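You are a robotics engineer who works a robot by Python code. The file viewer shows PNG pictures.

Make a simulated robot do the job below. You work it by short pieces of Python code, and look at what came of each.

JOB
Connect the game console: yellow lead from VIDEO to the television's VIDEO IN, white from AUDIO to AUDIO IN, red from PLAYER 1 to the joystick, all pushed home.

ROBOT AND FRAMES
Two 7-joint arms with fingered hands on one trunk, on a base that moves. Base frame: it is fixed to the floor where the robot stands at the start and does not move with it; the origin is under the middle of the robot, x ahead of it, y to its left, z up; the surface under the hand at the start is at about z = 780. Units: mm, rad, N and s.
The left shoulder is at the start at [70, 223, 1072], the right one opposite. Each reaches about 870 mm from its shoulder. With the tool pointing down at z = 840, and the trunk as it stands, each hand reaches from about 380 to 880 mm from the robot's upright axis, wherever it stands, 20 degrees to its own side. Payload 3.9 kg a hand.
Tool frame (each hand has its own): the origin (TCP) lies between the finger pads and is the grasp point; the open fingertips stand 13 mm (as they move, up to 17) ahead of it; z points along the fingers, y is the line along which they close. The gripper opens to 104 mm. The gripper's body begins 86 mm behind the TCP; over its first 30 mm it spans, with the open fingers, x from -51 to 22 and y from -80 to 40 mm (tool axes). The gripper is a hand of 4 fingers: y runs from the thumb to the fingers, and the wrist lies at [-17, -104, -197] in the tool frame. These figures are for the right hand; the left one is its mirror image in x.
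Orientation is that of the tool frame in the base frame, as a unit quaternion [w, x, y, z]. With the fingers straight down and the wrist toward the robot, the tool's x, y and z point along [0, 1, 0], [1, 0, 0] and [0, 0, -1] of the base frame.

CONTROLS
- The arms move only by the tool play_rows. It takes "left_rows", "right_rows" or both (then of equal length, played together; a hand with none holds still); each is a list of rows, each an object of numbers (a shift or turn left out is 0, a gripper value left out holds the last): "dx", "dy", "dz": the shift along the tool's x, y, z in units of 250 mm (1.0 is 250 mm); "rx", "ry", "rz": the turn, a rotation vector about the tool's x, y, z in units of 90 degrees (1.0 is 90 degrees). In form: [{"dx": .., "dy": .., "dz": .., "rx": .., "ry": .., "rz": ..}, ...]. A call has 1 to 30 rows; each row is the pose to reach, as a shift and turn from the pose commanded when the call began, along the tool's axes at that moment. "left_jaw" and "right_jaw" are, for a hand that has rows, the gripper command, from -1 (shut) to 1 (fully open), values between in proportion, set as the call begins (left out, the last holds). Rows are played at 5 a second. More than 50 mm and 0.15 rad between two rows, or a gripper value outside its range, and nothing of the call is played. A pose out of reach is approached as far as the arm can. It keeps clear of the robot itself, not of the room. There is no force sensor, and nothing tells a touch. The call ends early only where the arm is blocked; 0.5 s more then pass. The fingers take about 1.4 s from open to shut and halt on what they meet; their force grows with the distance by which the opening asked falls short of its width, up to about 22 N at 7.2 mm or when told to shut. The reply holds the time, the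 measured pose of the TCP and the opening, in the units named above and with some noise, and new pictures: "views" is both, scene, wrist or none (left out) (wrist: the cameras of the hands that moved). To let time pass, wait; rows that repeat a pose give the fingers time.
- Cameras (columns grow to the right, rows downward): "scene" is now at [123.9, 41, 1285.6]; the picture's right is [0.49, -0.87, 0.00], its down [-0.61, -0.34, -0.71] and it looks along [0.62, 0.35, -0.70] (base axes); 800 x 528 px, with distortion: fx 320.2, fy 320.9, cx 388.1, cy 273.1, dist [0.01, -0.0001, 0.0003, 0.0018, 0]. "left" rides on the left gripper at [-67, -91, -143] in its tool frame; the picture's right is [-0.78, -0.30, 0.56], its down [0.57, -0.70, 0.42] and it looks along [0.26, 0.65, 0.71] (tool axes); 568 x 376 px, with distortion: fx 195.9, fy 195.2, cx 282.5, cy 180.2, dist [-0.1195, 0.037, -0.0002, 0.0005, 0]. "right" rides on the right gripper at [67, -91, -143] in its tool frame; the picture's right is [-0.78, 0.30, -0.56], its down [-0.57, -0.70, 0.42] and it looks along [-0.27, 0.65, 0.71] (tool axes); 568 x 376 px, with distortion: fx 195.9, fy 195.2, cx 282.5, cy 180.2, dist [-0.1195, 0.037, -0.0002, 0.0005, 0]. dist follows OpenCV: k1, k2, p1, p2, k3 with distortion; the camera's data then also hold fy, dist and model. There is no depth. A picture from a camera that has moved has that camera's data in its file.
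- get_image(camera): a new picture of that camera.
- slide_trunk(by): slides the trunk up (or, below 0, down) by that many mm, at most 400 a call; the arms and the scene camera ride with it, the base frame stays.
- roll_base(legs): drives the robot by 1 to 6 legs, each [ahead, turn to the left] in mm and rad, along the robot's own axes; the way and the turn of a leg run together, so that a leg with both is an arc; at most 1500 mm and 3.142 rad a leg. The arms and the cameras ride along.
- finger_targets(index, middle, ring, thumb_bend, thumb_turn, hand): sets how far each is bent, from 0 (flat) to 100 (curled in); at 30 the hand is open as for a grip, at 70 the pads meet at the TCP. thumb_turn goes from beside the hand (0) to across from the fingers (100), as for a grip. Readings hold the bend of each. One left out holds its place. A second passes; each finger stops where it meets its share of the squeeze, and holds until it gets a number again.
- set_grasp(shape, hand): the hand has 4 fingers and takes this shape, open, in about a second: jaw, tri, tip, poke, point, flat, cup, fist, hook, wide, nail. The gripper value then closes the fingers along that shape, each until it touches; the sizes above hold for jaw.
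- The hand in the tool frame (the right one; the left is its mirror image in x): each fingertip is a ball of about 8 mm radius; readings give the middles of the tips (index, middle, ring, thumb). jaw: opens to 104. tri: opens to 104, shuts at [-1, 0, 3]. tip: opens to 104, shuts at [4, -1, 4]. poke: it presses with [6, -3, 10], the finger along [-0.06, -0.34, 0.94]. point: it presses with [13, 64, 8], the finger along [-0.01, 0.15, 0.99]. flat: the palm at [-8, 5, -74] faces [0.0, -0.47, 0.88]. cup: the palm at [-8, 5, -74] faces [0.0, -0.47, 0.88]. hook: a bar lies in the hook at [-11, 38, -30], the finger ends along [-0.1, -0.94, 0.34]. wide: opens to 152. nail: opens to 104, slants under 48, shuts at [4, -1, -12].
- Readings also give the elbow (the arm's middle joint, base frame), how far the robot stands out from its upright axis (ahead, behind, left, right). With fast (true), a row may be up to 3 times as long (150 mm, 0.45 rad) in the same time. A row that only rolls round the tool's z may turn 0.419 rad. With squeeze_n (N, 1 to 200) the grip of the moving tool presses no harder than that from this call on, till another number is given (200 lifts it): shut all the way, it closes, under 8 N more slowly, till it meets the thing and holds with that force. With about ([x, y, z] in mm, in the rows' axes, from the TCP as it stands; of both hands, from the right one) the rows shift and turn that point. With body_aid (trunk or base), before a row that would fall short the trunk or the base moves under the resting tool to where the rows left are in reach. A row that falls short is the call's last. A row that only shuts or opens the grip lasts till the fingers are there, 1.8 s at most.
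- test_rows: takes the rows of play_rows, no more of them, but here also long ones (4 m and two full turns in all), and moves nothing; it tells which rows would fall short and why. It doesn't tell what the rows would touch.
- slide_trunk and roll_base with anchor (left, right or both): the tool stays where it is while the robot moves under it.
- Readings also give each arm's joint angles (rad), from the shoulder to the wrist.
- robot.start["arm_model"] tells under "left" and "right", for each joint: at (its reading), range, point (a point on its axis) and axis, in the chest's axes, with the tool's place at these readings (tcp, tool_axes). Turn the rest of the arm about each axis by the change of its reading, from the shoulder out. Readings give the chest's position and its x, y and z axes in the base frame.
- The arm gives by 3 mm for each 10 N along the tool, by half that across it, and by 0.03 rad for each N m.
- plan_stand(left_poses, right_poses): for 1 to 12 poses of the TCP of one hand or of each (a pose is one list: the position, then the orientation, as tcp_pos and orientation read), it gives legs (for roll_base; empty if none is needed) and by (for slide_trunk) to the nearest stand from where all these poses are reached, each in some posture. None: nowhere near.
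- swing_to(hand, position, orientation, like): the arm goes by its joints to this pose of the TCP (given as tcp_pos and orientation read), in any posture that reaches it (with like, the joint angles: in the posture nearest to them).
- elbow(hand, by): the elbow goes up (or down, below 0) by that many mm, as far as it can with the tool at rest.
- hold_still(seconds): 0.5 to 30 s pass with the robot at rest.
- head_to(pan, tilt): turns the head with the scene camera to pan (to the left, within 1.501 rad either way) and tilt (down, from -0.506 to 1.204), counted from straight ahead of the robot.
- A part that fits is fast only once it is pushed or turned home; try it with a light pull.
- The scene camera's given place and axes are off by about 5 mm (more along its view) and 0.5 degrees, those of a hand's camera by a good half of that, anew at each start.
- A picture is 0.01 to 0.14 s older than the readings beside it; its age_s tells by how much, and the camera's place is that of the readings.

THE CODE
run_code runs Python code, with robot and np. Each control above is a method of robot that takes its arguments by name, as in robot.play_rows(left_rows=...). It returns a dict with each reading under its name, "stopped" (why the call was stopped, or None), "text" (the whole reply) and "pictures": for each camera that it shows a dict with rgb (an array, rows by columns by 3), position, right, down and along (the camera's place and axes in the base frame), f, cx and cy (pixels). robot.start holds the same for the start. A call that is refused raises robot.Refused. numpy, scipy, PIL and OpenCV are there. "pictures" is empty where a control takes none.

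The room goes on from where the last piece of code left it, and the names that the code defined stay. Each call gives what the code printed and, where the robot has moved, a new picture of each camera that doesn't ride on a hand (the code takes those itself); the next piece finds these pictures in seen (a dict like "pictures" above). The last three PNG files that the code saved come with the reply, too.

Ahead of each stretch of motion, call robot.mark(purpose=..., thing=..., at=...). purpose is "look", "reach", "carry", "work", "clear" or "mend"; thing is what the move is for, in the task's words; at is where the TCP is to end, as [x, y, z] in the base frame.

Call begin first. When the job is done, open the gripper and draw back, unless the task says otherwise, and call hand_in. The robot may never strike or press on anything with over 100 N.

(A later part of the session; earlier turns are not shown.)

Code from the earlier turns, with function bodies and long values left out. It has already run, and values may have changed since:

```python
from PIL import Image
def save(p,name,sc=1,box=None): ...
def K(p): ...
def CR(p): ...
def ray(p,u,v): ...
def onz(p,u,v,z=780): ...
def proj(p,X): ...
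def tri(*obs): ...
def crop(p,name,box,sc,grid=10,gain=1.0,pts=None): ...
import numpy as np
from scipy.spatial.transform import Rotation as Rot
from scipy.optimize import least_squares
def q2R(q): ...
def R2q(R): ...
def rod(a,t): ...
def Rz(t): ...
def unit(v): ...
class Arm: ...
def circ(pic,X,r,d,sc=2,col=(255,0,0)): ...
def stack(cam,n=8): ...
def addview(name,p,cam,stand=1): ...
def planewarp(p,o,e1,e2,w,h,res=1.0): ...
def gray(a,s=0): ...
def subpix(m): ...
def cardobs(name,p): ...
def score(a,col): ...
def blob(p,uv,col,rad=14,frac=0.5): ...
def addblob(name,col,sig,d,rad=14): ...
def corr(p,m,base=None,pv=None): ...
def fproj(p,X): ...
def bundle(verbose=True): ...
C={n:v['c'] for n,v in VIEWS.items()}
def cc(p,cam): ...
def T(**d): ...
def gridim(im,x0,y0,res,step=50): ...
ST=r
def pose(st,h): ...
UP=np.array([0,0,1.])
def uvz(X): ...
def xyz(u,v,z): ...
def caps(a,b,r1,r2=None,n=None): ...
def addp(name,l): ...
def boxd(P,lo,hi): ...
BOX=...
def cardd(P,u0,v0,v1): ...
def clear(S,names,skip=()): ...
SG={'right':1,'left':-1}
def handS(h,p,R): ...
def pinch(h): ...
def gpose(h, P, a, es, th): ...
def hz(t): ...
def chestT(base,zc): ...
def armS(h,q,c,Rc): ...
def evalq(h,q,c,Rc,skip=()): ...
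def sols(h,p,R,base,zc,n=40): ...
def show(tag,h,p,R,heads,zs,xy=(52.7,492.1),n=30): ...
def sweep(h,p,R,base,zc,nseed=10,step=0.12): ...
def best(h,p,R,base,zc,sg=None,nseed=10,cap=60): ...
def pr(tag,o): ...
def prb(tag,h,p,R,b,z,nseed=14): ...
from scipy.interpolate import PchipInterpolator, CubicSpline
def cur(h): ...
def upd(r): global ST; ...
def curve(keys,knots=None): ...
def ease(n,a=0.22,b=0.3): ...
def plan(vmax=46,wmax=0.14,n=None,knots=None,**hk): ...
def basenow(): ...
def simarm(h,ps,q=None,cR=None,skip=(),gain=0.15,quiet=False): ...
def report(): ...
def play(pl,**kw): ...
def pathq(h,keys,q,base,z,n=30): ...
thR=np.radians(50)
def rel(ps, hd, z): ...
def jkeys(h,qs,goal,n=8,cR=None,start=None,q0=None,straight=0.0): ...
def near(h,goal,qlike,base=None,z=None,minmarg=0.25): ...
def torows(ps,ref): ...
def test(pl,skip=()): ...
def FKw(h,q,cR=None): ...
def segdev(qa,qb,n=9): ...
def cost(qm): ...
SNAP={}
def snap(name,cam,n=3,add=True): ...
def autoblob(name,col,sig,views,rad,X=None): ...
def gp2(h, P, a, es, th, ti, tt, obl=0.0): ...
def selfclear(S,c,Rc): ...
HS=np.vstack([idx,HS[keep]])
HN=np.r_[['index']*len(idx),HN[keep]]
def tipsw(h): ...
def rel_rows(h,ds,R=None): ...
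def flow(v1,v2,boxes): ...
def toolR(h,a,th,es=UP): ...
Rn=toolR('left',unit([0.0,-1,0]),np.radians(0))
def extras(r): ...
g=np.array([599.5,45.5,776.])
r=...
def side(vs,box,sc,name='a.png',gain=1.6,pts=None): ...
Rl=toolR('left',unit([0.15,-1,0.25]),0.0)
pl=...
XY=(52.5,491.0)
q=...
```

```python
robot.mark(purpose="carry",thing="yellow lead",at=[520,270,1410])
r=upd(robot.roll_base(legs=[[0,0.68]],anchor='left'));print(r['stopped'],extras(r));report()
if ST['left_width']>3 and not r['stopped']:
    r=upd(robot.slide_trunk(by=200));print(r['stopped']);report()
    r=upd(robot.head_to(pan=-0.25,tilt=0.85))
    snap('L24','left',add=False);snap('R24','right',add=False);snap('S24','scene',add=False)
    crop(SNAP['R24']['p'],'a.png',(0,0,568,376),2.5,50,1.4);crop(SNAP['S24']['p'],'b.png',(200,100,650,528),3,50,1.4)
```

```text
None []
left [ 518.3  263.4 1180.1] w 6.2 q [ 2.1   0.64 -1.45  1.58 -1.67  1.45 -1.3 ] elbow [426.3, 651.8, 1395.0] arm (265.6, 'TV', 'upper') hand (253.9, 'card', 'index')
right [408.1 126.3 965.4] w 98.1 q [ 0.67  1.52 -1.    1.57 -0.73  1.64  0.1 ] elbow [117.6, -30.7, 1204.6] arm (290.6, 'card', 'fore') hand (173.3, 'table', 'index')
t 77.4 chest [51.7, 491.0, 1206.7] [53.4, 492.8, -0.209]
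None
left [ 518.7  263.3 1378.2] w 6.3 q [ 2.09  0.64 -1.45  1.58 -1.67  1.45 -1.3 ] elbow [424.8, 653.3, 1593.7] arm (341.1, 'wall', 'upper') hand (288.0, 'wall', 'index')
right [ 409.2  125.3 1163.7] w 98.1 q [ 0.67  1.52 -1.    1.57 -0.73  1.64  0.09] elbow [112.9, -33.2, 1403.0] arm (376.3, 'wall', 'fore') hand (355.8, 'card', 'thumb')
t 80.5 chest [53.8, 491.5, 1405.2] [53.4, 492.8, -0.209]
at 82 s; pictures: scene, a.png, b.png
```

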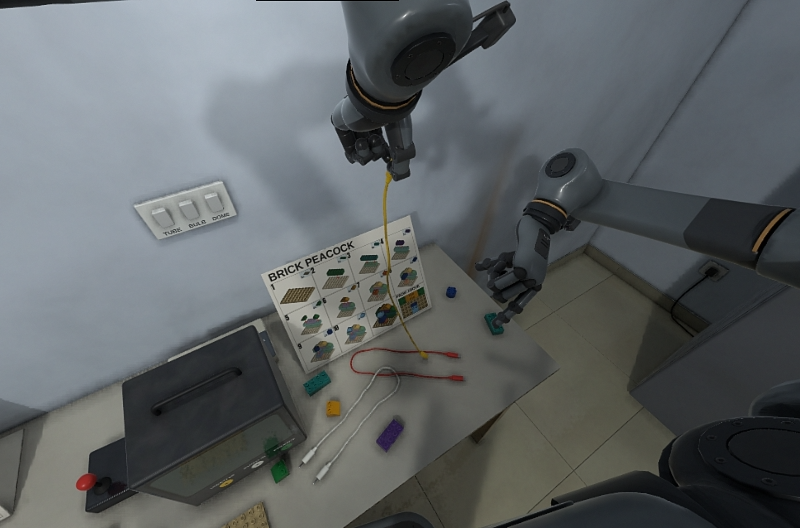

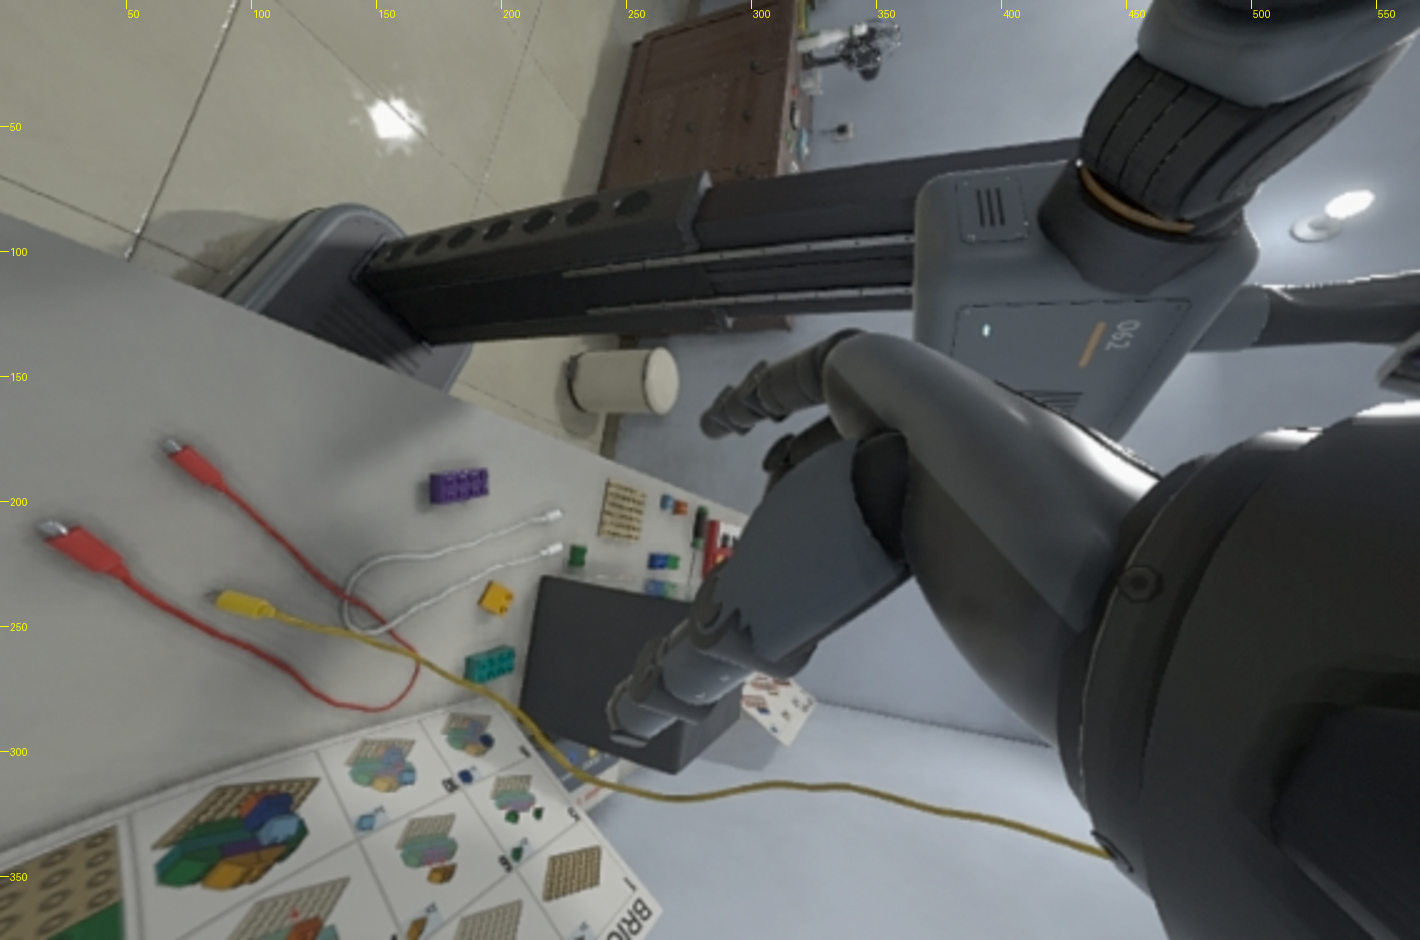

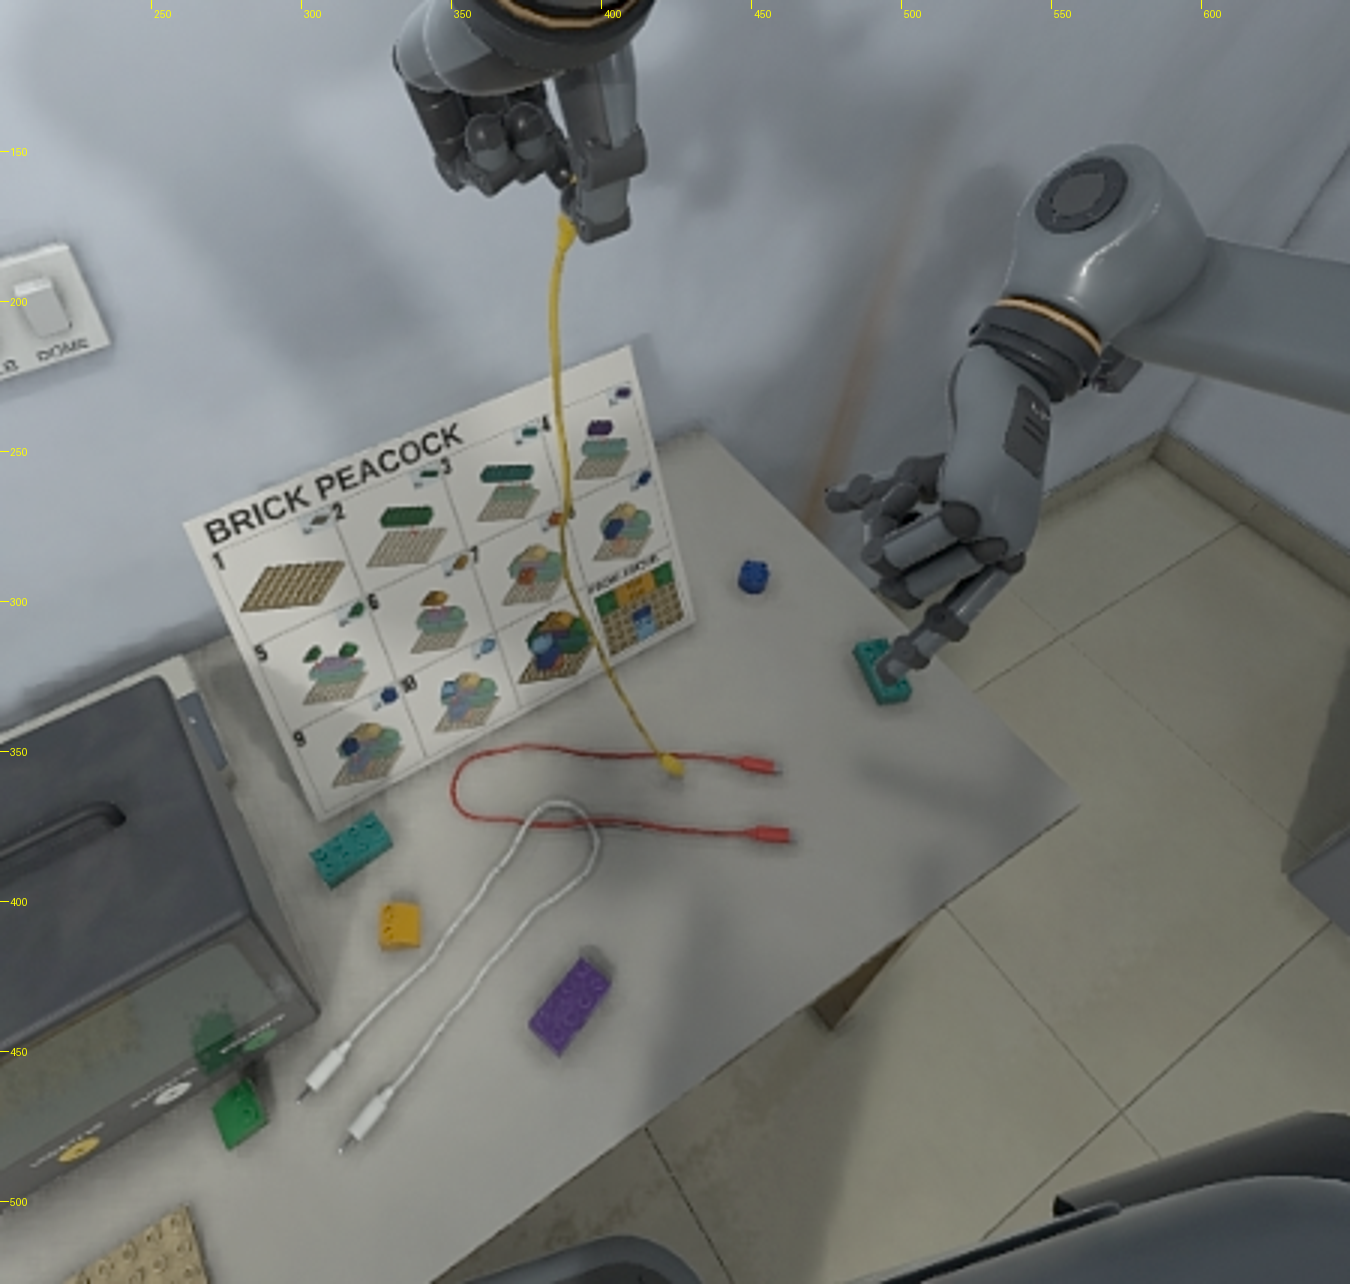

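```python
def snap1(name,cam):
    r=robot.get_image(camera=cam);p=r['pictures'][cam];SNAP[name]=dict(p=p,cam=cam,st=dict(ST),t=r.get('taken'));C[name]=cc(p,cam);return p
for i in range(4):
    p=snap1('R25','right');print(SNAP['R25']['t'],blob(p,np.array([97,241.]),'yellow',16))
snap1('S25','scene')
crop(SNAP['R25']['p'],'a.png',(60,210,140,270),12,10,1.4);crop(SNAP['S25']['p'],'b.png',(400,330,445,375),16,5,1.4)
```

```text
(np.float64(98.40345220030349), np.float64(241.84284901365706), np.float64(164.75), np.float32(82.13085))
 (np.float64(98.44189471683771), np.float64(241.8634074496389), np.float64(164.4375), np.float32(87.80594))
 (np.float64(98.44577625570776), np.float64(241.86263318112634), np.float64(164.25), np.float32(88.93475))
 (np.float64(98.42938496583143), np.float64(241.8527904328018), np.float64(164.625), np.float32(84.12513))
at 82 s; pictures: a.png, b.png
```

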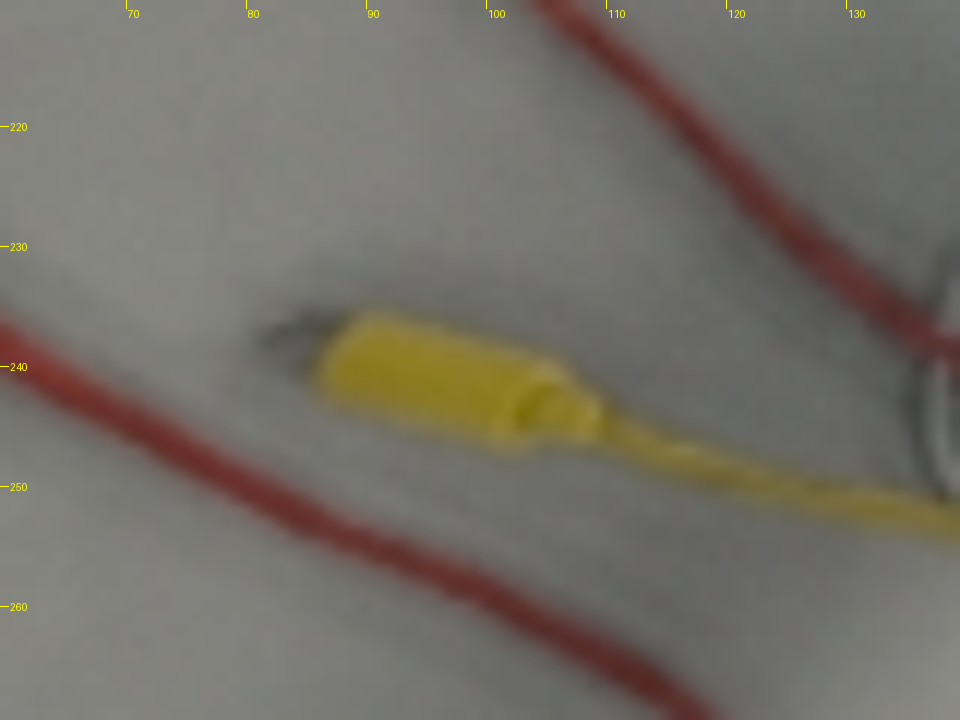

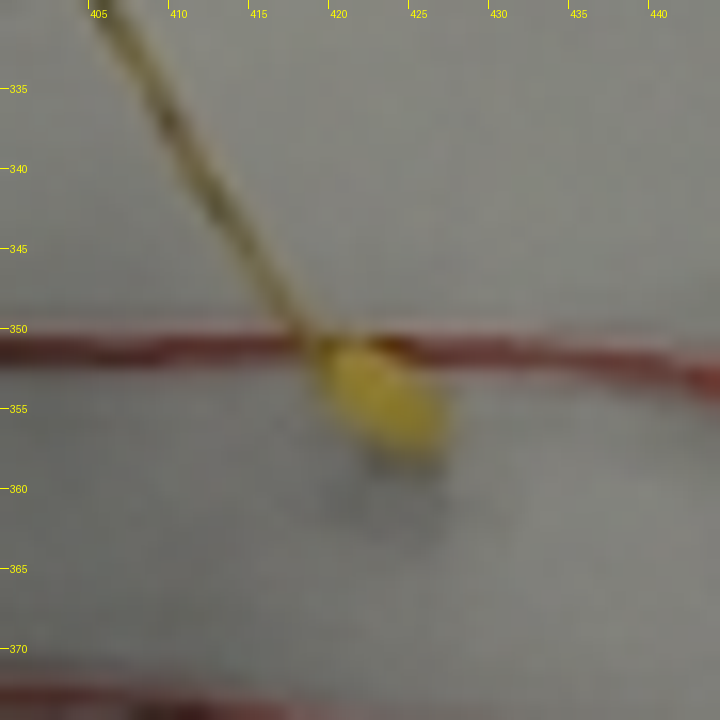

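```python
def plugfit(name_list,col,X0,a0,L=(28,6.3,11,3.6),win=26,draw=None,plane=None,prior=None):
    # fit a plug (front face centre X, direction a toward the tip) to colour masks in several views
    views=[]
    for v in name_list:
        p=C[v];uv=fproj(p,np.array(X0)-14*unit(a0));D=np.linalg.norm(np.array(X0)-p['position']);w=int(win*max(1,p['f']/D*1.3))
        x0,y0=int(uv[0])-w,int(uv[1])-w;views.append((v,x0,y0,w))
    return views
X,r=tri((C['R25'],89.5,239),(C['S25'],425,356));print('front',X,r)
Y,r=tri((C['R25'],104,243.5),(C['S25'],421.5,353));print('rear',Y,r,np.linalg.norm(X-Y),unit(X-Y))
print('tip',onz(C['R25'],81.5,238,781))
def trace(vA,ptsA,vB,ptsB):
    out=[];B=np.array(ptsB,float);t=np.linspace(0,len(B)-1,600);Bi=np.c_[np.interp(t,range(len(B)),B[:,0]),np.interp(t,range(len(B)),B[:,1])]
    for a in ptsA:
        d=ray(C[vA],*a);Xs=C[vA]['position']+np.arange(100,1200,1.)[:,None]*d;uv=fproj(C[vB],Xs);D=np.linalg.norm(uv[:,None]-Bi[None],axis=2);i=np.argmin(D.min(1));out.append(np.r_[Xs[i],D.min()])
    return np.array(out)
print(trace('R25',[(110,245),(122,250),(137,253),(165,263),(195,275),(215,293),(240,313),(270,319),(330,314),(400,330)],'S25',[(421,353),(418,349),(410,337),(400,318),(389,291),(388,268),(385.5,225),(384.5,200),(386,185),(388,175)]))
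```

```text
front [496.16 156.77 790.11] [array([0.1, 1.2]), array([0.5, 0.6])]
rear [498.68 169.43 815.12] [array([0.1, 0.9]), array([0.4, 0.5])] 28.14617162793555 [-0.09 -0.45 -0.89]
tip [494.2  147.88 781.  ]
[[ 497.71  174.05  825.34    0.13]
 [ 501.69  183.84  849.04    0.12]
 [ 500.82  194.07  878.11    0.14]
 [ 506.12  212.6   932.96    0.12]
 [ 513.3   229.17  990.07    0.1 ]
 [ 532.29  237.81 1030.69    0.1 ]
 [ 550.39  244.93 1077.71    0.19]
 [ 546.15  249.4  1125.33    0.16]
 [ 521.96  264.23 1206.54    0.21]
 [ 521.14  267.95 1294.8     0.3 ]]
at 82 s; pictures: none, as the robot has not moved
```

```python
keep=~np.isin(HN,['index','mid','ring','thumb']);base_S=HS[keep];base_N=HN[keep]
HS_tip,HN_tip=HS.copy(),HN.copy()
def jawmodel(o=0):
    parts=dict(index=caps((11,33,-73),(9,36+o*.4,-26),11,9)+caps((9,36+o*.4,-26),(7.5,13+o,4),9,7),
      mid=caps((-11,33,-73),(-11,36+o*.4,-26),11,9)+caps((-11,36+o*.4,-26),(-11,13+o,4),9,7),
      ring=caps((-34,28,-78),(-33,33+o*.4,-31),11,9)+caps((-33,33+o*.4,-31),(-30,9+o,0),9,7),
      thumb=caps((3,-22,-88),(2,-32-o*.3,-43),17,15)+caps((2,-32-o*.3,-43),(1,-26-o*.7,-12),13,10)+caps((1,-26-o*.7,-12),(0,-14-o,3),10,9))
    return np.vstack([np.array(v) for v in parts.values()]+[base_S]),np.concatenate([[k]*len(v) for k,v in parts.items()]+[base_N])
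HS,HN=jawmodel(4)
BOX['table']=((283,-190,600),(872,1600,780))
def pinch(h): return np.array([-1.2*SG[h],1,3])
cord=trace('R25',[(110,245),(122,250),(137,253),(165,263),(195,275),(215,293),(240,313),(270,319),(330,314),(400,330)],'S25',[(421,353),(418,349),(410,337),(400,318),(389,291),(388,268),(385.5,225),(384.5,200),(386,185),(388,175)])[:,:3]
cordI=PchipInterpolator(np.arange(len(cord)),cord,axis=0)(np.linspace(0,len(cord)-1,200))
aB=unit(X-Y);PB=X-17.5*aB
def cordclear(h,p,R,cI):
    S=handS(h,p,R);m=np.isin(HN,['palm','flange','wrist','cam']);D=np.linalg.norm(S[m,None,:3]-cI[None],axis=2)-S[m,3:4];return round(D.min()-2,1)
hd=-0.209
for thd in(45,52):
  for yaw in(190,210,230,250):
    p,R=gpose('right',PB,aB,hz(np.radians(yaw)),np.radians(thd));S=handS('right',p,R)
    print(thd,yaw,'cord',cordclear('right',p,R,cordI),clear(S,HN),R[:,2]);o=[e for e in best('right',p,R,(*XY,hd),1305,1,8) if e['q'][6]<0.8];pr('    ',o)
q=simarm('left',[cur('left')]*4,None,chestT((*XY,hd),1305),gain=0.6)
```

```text
45 190 cord 20.5 (6.8, 'table', 'index') [ 0.62 -0.2  -0.76]
     (180.8, 'table', 'fore') 205.9 0.83 3 [ 0.9   1.19 -1.74  1.55 -1.03  0.24  0.79] [ 196.   -6. 1247.]
45 210 cord 17.8 (8.8, 'table', 'index') [ 0.53 -0.01 -0.85]
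     (188.8, 'table', 'fore') 197.1 1.16 4 [ 0.65  1.08 -1.26  1.35 -1.2   0.81  0.57] [ 180.    5. 1197.]
45 230 cord 15.7 (11.5, 'table', 'index') [ 0.36  0.17 -0.92]
     (165.2, 'card', 'fore') 183.9 0.91 6 [ 0.89  0.96 -1.54  1.1  -0.98  1.1   0.25] [ 239.   29. 1210.]
45 250 cord 15.0 (14.4, 'table', 'index') [ 0.12  0.28 -0.95]
     (104.7, 'card', 'fore') 158.4 0.59 6 [ 1.1   0.7  -1.93  0.72 -0.72  1.41 -0.1 ] [ 305.   88. 1212.]
52 190 cord 10.7 (7.6, 'table', 'index') [ 0.53 -0.25 -0.81]
     (190.4, 'table', 'fore') 197.4 0.44 3 [ 1.21  1.1  -2.12  1.56 -0.75  0.19  0.78] [ 246.   12. 1285.]
52 210 cord 7.7 (9.7, 'table', 'index') [ 0.45 -0.08 -0.89]
     (195.9, 'table', 'fore') 194.1 1.16 6 [ 0.76  1.06 -1.37  1.33 -1.25  0.85  0.74] [ 204.   11. 1207.]
52 230 cord 5.0 (12.4, 'table', 'index') [ 0.3   0.07 -0.95]
     (155.0, 'card', 'fore') 180.3 0.88 6 [ 0.95  0.92 -1.59  1.08 -1.05  1.13  0.4 ] [ 255.   38. 1215.]
52 250 cord 3.7 (15.4, 'table', 'index') [ 0.09  0.17 -0.98]
     (99.7, 'card', 'fore') 156.3 0.6 6 [ 1.13  0.67 -1.93  0.74 -0.81  1.41  0.04] [ 313.   95. 1216.]
left 4 rows hand (288.8, 'wall', 'index', 0) arm (350.0, 'TV', 'upper', 0) marg (0.45, 6, 0) self 98.5 q [ 2.25  0.66 -1.43  1.39 -1.51  1.52 -1.49] elbow [ 395.  653. 1531.]
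at 82 s; pictures: none, as the robot has not moved
```

```python
gB=gpose('right',PB,aB,hz(np.radians(220)),np.radians(48))
robot.mark(purpose="reach",thing="second plug of the yellow lead",at=gB[0].round().tolist())
r=upd(robot.slide_trunk(by=-100,anchor='left'));print(r['stopped'])
r=upd(robot.set_grasp(shape='jaw',hand='right'))
pre=(gB[0]-45*gB[1][:,2],gB[1])
pl=plan(right=[(gB[0]-130*gB[1][:,2]+[0,-10,0],gB[1]),pre],vmax=40)
print(min(cordclear('right',p,R,cordI) for p,R in pl['right']))
if test(pl):
    play(pl,right_jaw=-0.25);report();print(ST['right_fingertips'])
    snap('R26','right',add=False);snap('S26','scene',add=False)
    crop(SNAP['R26']['p'],'a.png',(200,130,380,310),6,10,1.5,pts=proj(C['R26'],[X,Y]));crop(SNAP['S26']['p'],'b.png',(350,250,520,400),6,10,1.5,pts=proj(C['S26'],[X,Y]))
```

```text
None
39.2
right 11 rows hand (51.1, 'table', 'index', 10) arm (224.3, 'card', 'fore', 10) marg (0.43, 6, 0) self 201.8 q [ 0.7   1.13 -1.22  1.4  -1.25  1.05  0.58] elbow [ 183.   -1. 1216.]
['every row is in reach']
right err [ 0.45  2.05 -0.53] mrad [-1.32  0.91 -0.41]
["right joints allow a turn about the tool's z of: [3.491, -2.967]"]
left [ 518.3  263.8 1379.6] w 6.3 q [ 2.2   0.65 -1.37  1.4  -1.56  1.57 -1.48] elbow [405.2, 649.7, 1523.0] arm (349.2, 'TV', 'upper') hand (288.3, 'wall', 'index')
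right [477.7 162.8 848.4] w 38.6 q [ 0.69  1.11 -1.19  1.4  -1.27  1.06  0.59] elbow [180.6, -0.2, 1209.9] arm (223.2, 'card', 'fore') hand (50.6, 'table', 'index')
t 87.8 chest [53.5, 491.6, 1305.8] [53.4, 492.9, -0.209]
[[8.6, 26.6, 3.8], [-11.7, 26.7, 3.6], [-32.1, 28.2, 0.0], [0.5, -28.8, 3.0]]
at 88 s; pictures: scene, a.png, b.png
```

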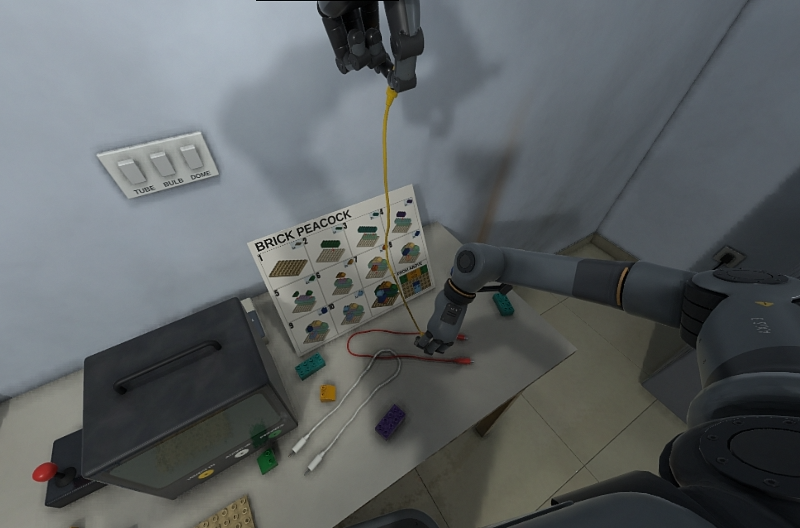

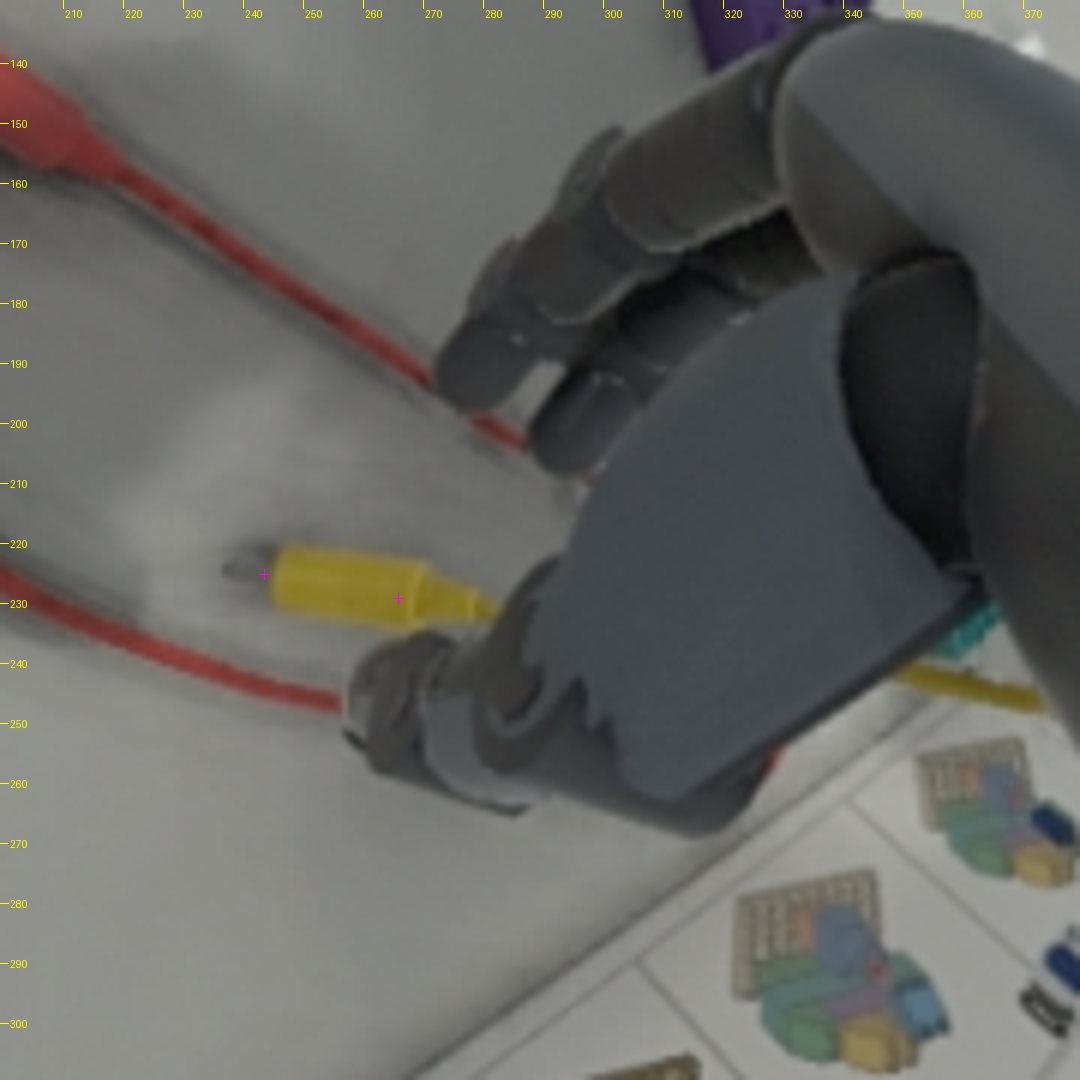

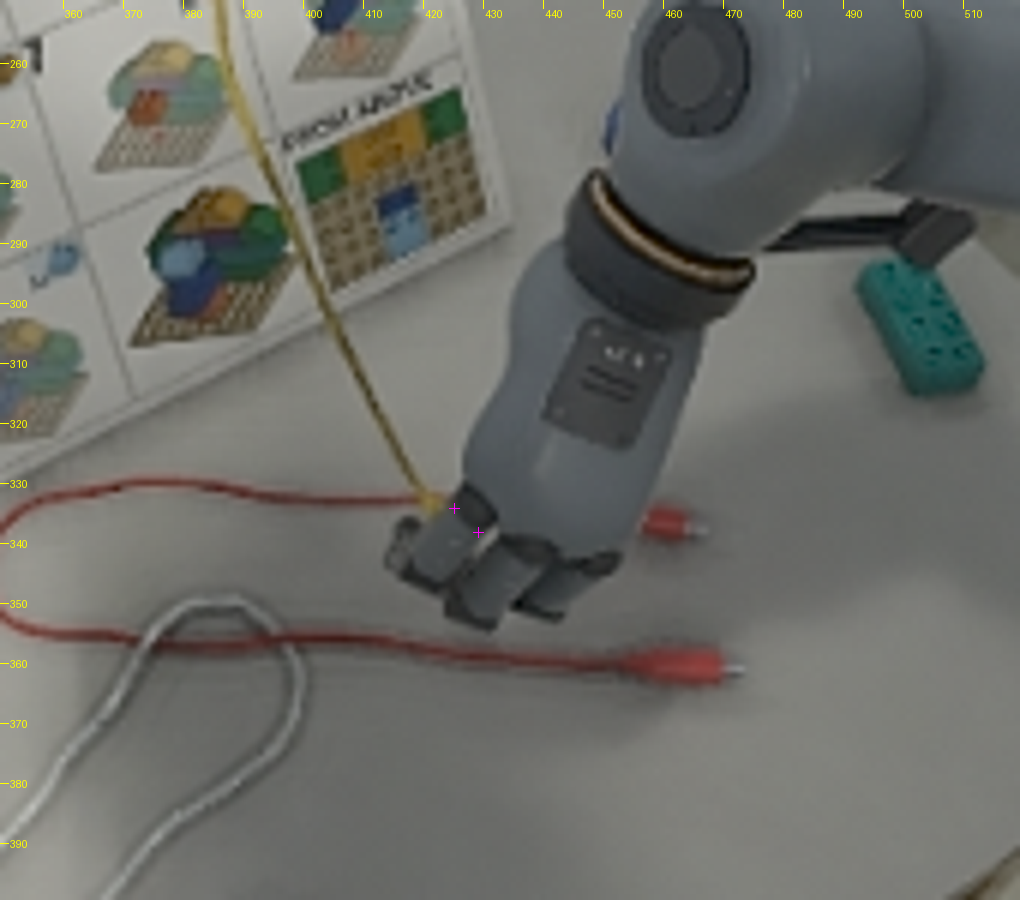

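```python
CAMT={}
for h in('left','right'):
    ts=[];Rs=[]
    for n,s in SNAP.items():
        if s['cam']==h: p,R=pose(s['st'],h);ts.append(R.T@(s['p']['position']-p));Rs.append(R.T@CR(s['p']))
    CAMT[h]=(np.mean(ts,0),Rot.from_matrix(Rs).mean().as_matrix());print(h,len(ts),CAMT[h][0],np.std(ts,0),np.std((Rot.from_matrix(Rs)*Rot.from_matrix(Rs).mean().inv()).as_rotvec(),0)*1000)
def camat(h,p,R,pic):
    q=dict(pic);q['position']=p+R@CAMT[h][0];q['right'],q['down'],q['along']=(R@CAMT[h][1]).T;return cc(q,h)
def toolcam(v): s=SNAP[v];return camat(s['cam'],np.zeros(3),np.eye(3),s['p'])
def bestpose(v,cmd=None):
    s=SNAP[v];h=s['cam'];p1,R1=pose(s['st'],h);R2=CR(s['p'])@CAMT[h][1].T;R=Rot.from_matrix([R1,R2]).mean().as_matrix();p2=s['p']['position']-R@CAMT[h][0]
    return (p1+p2)/2,R
p26,R26=bestpose('R26');print(p26,pre[0]);p26=(2*p26+pre[0])/3
c26=camat('right',p26,R26,SNAP['R26']['p'])
X2,r1=tri((C['R25'],89.5,239),(C['S25'],425,356),(c26,246.5,225.5),(c26,246.5,225.5));Y2,r2=tri((C['R25'],104,243.5),(C['S25'],421.5,353),(c26,269.5,228.5),(c26,269.5,228.5))
print(X2,r1,Y2,r2,np.linalg.norm(X2-Y2),unit(X2-Y2))
aB2=unit(X2-Y2);PB2=(X2+Y2)/2-3.5*aB2
print('in tool',R26.T@(PB2-p26),R26.T@aB2)
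```

```text
left 20 [ -66.53  -89.36 -142.54] [0.8  0.93 0.72] [1.33 1.3  1.35]
right 14 [  66.96  -91.77 -143.46] [0.95 0.63 0.41] [1.22 0.89 1.1 ]
[477.62 162.21 848.29] [477.25 160.75 848.93]
[495.57 157.61 793.63] [array([1.7, 1.2]), array([0.5, 0.3]), array([-1. , -0.2]), array([-1. , -0.2])] [497.34 170.3  819.23] [array([2. , 0.6]), array([0.5, 0.3]), array([-1.1,  0.3]), array([-1.1,  0.3])] 28.62347934111111 [-0.06 -0.44 -0.89]
in tool [-1.81  0.66 43.53] [ 0.65 -0.01  0.76]
at 88 s; pictures: none, as the robot has not moved
```

```python
def tool_rows(d,n,w=(0,0,0)):
    return [dict(zip(('dx','dy','dz','rx','ry','rz'),np.r_[np.array(d)*s/250,np.array(w)*s/(np.pi/2)].tolist())) for s in ease(n)]
r=upd(robot.play_rows(right_rows=tool_rows([-0.6,-0.3,40.8],4),right_jaw=-0.45));print(r['stopped'],ST['right_tcp_pos'],ST['right_width'],ST['right_fingertips'])
snap('R27','right',add=False)
r=upd(robot.play_rows(right_rows=[{}],right_jaw=-1,squeeze_n=12));print(r['stopped'],ST['right_tcp_pos'],ST['right_width'],ST['right_bend'],ST['right_fingertips'],ST['left_width'])
snap('R28','right',add=False);snap('S28','scene',add=False)
side(['R27','R28'],(220,160,330,270),7,pts=[proj(toolcam(v),np.array(SNAP[v]['st']['right_fingertips'])) for v in('R27','R28')])
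```

```text
None [493.2, 163.8, 812.4] 27.7 [[8.5, 22.6, 3.9], [-11.3, 22.2, 4.5], [-30.9, 22.2, -0.1], [0.4, -23.2, 2.5]]
None [494.9, 164.8, 813.2] 3.0 [71.0, 66.0, 71.0, 69.0, 100.0] [[7.1, 4.3, 3.0], [-10.8, 12.9, 5.0], [-30.0, 3.2, 0.1], [1.2, -8.4, 2.4]] 6.3
at 91 s; pictures: scene, a.png
```

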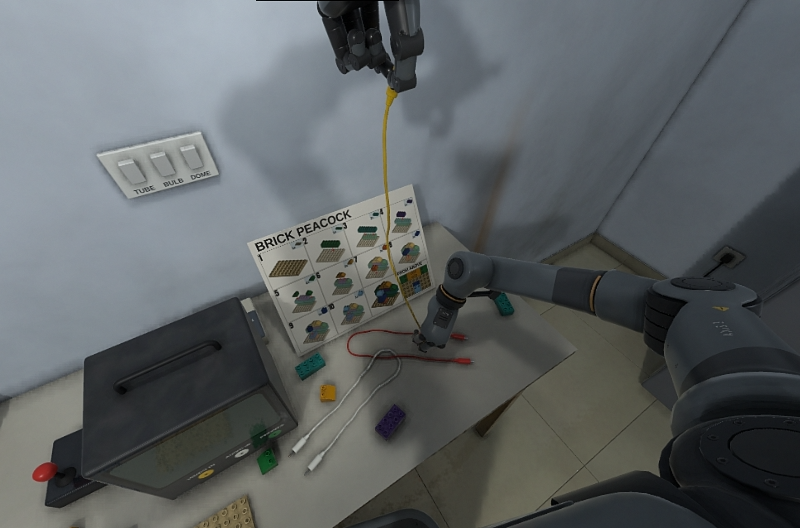

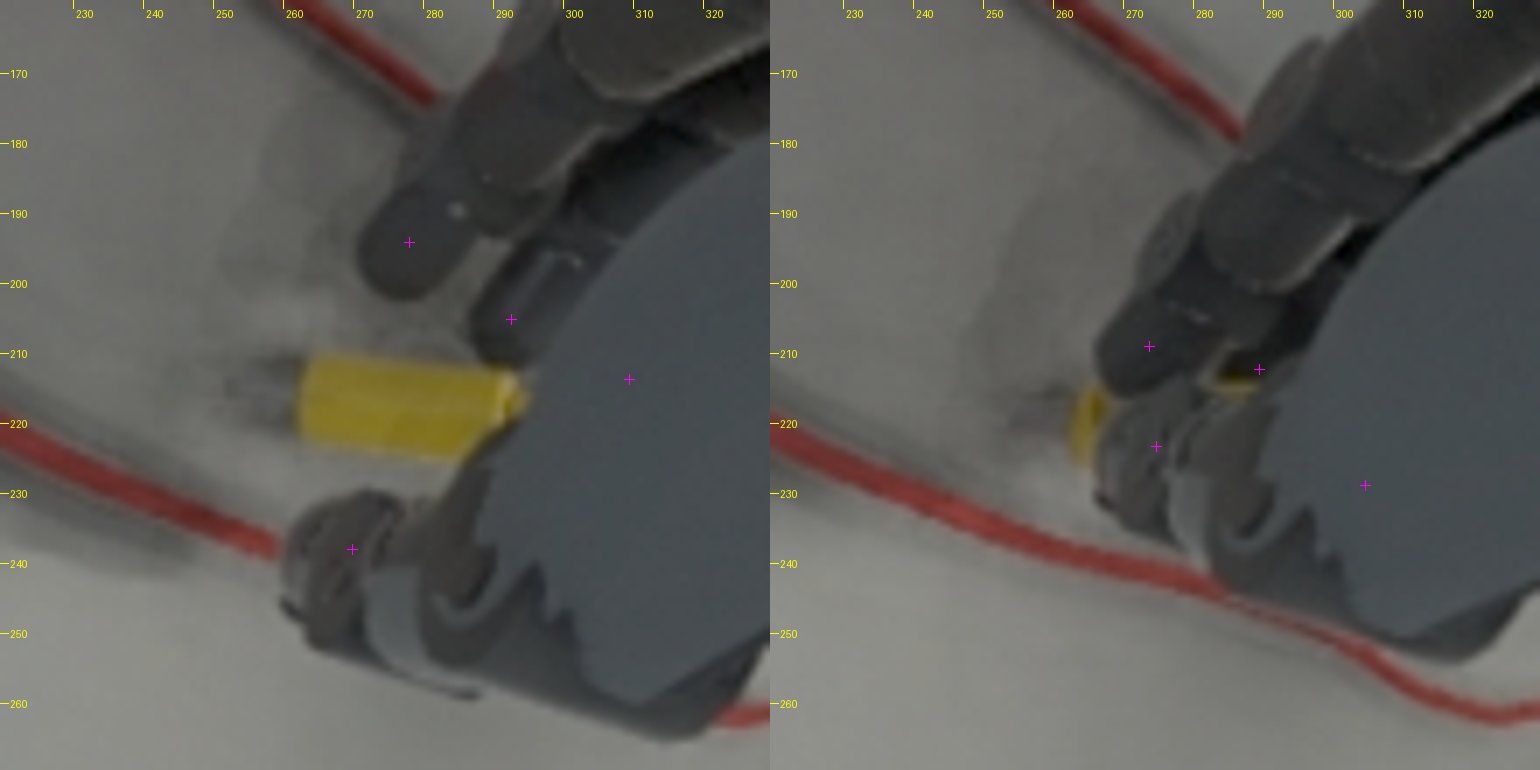

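```python
for v,uv in(('R25',(81.5,238)),('R26',(237,224.3)),('R27',(252,214.5))):
    p,R=bestpose(v);c=camat('right',p,R,SNAP[v]['p']);T_=onz(c,*uv,781);print(v,T_,R.T@(T_-p))
robot.mark(purpose="mend",thing="second plug of the yellow lead",at=cur('right')[0].round().tolist())
r=upd(robot.play_rows(right_rows=[{}],right_jaw=-0.4));print(ST['right_width'],ST['right_tcp_pos'])
snap('R29','right',add=False);snap('S29','scene',add=False);snap('L29','left',add=False)
side(['R27','R29'],(230,180,320,250),9)
p,R=bestpose('R29');print(proj(C['L29'],p),proj(C['S29'],p))
u,v=proj(C['S29'],p).astype(int);crop(SNAP['S29']['p'],'b.png',(u-30,v-40,u+30,v+20),12,5,1.5)
u,v=proj(C['L29'],p).astype(int);crop(SNAP['L29']['p'],'c.png',(u-30,v-30,u+30,v+30),12,5,1.5)
```

```text
R25 [495.18 147.82 781.  ] [200.47 -66.52 332.41]
R26 [495.94 154.15 781.  ] [16.47  1.09 68.23]
R27 [495.1  153.86 781.  ] [16.62  0.93 28.44]
31.0 [495.1, 164.8, 812.9]
[379.92 285.74] [427.65 335.37]
at 93 s; pictures: scene, a.png, b.png, c.png
```

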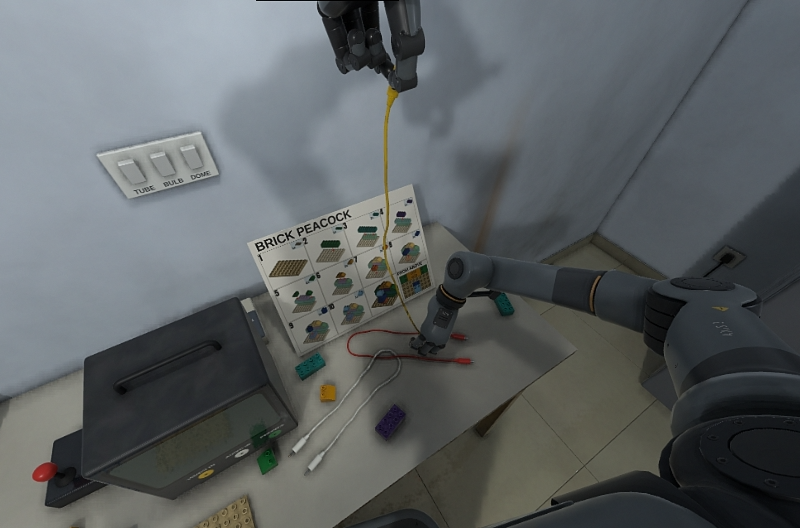

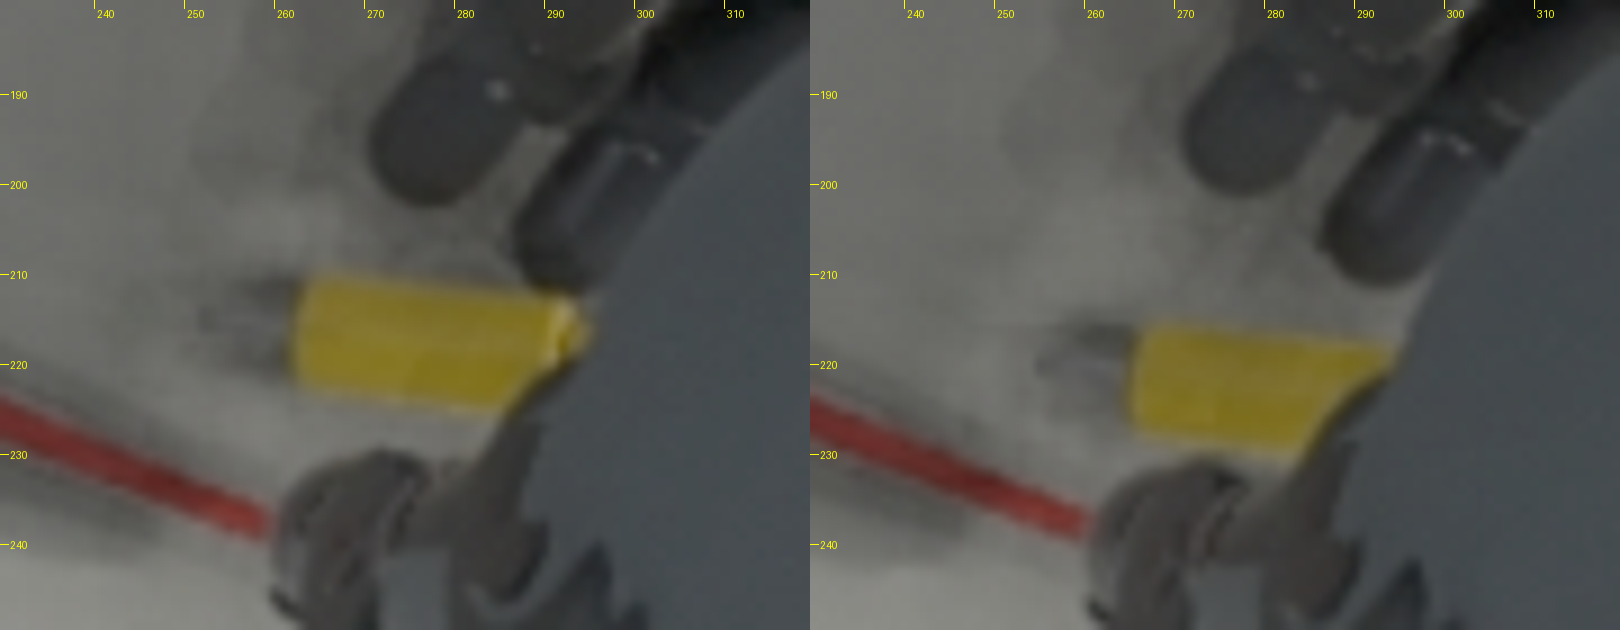

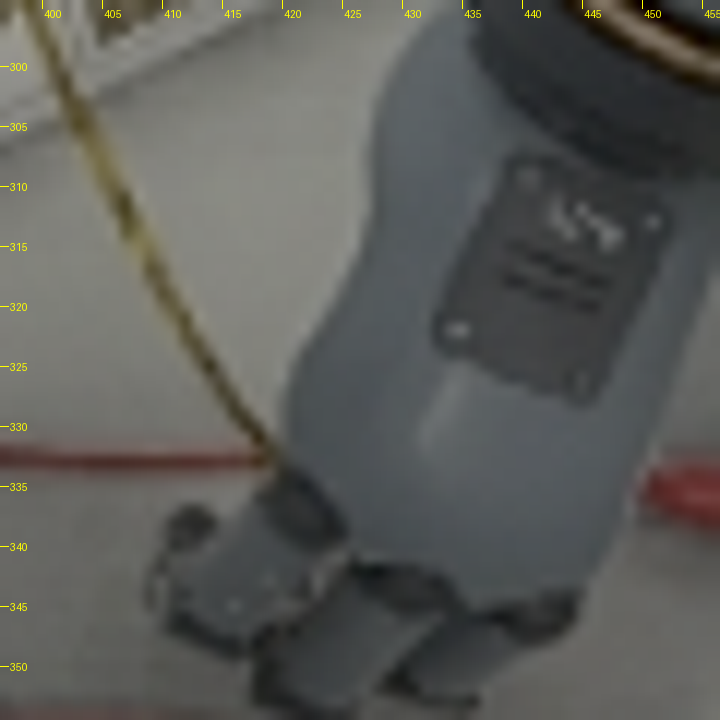

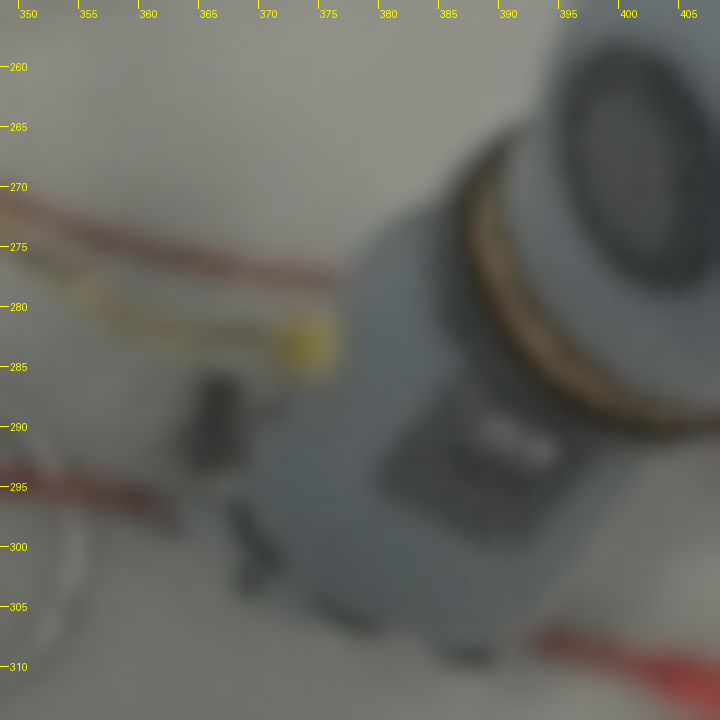

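```python
def linedist(c,A_,B_,uv):
    a,b=fproj(c,np.array(A_)),fproj(c,np.array(B_));d=unit(b-a);w=np.array(uv)-a;return d[0]*w[1]-d[1]*w[0]
def fitplug(pts,lines,T0,a0,extra=None,verbose=True):
    # pts: (cam, distance from pin tip along the plug, uv, sigma); lines: (cam, uv, sigma) points on the axis
    a0=unit(a0);e1=unit(np.cross(a0,[0.3,0.5,0.1]));e2=np.cross(a0,e1)
    def un(x): return x[:3],unit(a0+x[3]*e1+x[4]*e2)
    def f(x):
        T_,a=un(x);r=[]
        for c,s,uv,sg in pts: r+=list((fproj(c,T_-s*a)-uv)/sg)
        for c,uv,sg in lines: r.append(linedist(c,T_,T_-40*a,uv)/sg)
        if extra: r+=list(extra(T_,a))
        return np.array(r)
    s=least_squares(f,np.r_[T0,0,0]);T_,a=un(s.x);cov=np.linalg.inv(s.jac.T@s.jac)
    if verbose: print('tip',T_,'a',np.round(a,3),'res',s.fun.round(1),'sd',np.sqrt(np.diag(cov))*[1,1,1,57,57])
    return T_,a
p29,R29=bestpose('R29');c29=camat('right',p29,R29,SNAP['R29']['p'])
T_,a_=fitplug([(c29,0,(254.8,220),0.7),(c29,12,(265.8,221.3),0.4),(C['L29'],41,(374,283.3),0.7)],[(c29,(283,223.2),0.3),(C['S29'],(419.5,333),1.0)],[495,156,781],aB,lambda T_,a:[(T_[2]-781)/0.7])
G=T_-29.5*a_;Gt=R29.T@(G-p29);at=R29.T@a_;print('tool',Gt,at,'theta',np.degrees(np.arctan2(at[2],at[0])))
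```

```text
tip [502.42 158.13 781.01] a [-0.07 -0.52 -0.85] res [ 0.1  0.  -0.1 -0.  -0.1  0.1 -0.  -0.   0. ] sd [0.56 0.76 0.69 1.36 2.82]
tool [-10.09   1.14  10.41] [ 0.7  -0.07  0.71] theta 45.73814861938221
at 93 s; pictures: none, as the robot has not moved
```

```python
def pinch(h): return np.array([0.3*SG[h],1,2.2])
gB=gpose('right',G,a_,hz(np.radians(222)),np.radians(47));print(gB[0],clear(handS('right',*gB),HN))
pl={'right':[curve([(p29,R29),gB])(s) for s in ease(3)]}
r=upd(robot.play_rows(right_rows=torows(pl['right'],(p29,R29))));print(ST['right_tcp_pos'],ST['right_width'])
snap('R30','right',add=False)
r=upd(robot.play_rows(right_rows=[{}],right_jaw=-1,squeeze_n=7));print(r['stopped'],ST['right_tcp_pos'],ST['right_width'],ST['right_bend'],ST['right_fingertips'],ST['left_width'])
snap('R31','right',add=False);snap('L31','left',add=False)
side(['R30','R31'],(220,160,330,270),7,pts=[proj(toolcam(v),np.array(SNAP[v]['st']['right_fingertips'])) for v in('R30','R31')])
```

```text
[504.33 173.12 808.49] (9.9, 'table', 'index')
[504.8, 173.1, 808.5] 31.0
None [504.8, 172.6, 808.4] 2.3 [67.0, 70.0, 71.0, 66.0, 100.0] [[6.5, 7.7, 4.6], [-11.1, 8.1, 3.8], [-30.3, 0.9, 0.8], [-0.7, -14.9, 3.3]] 5.4
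at 96 s; pictures: scene, a.png
```

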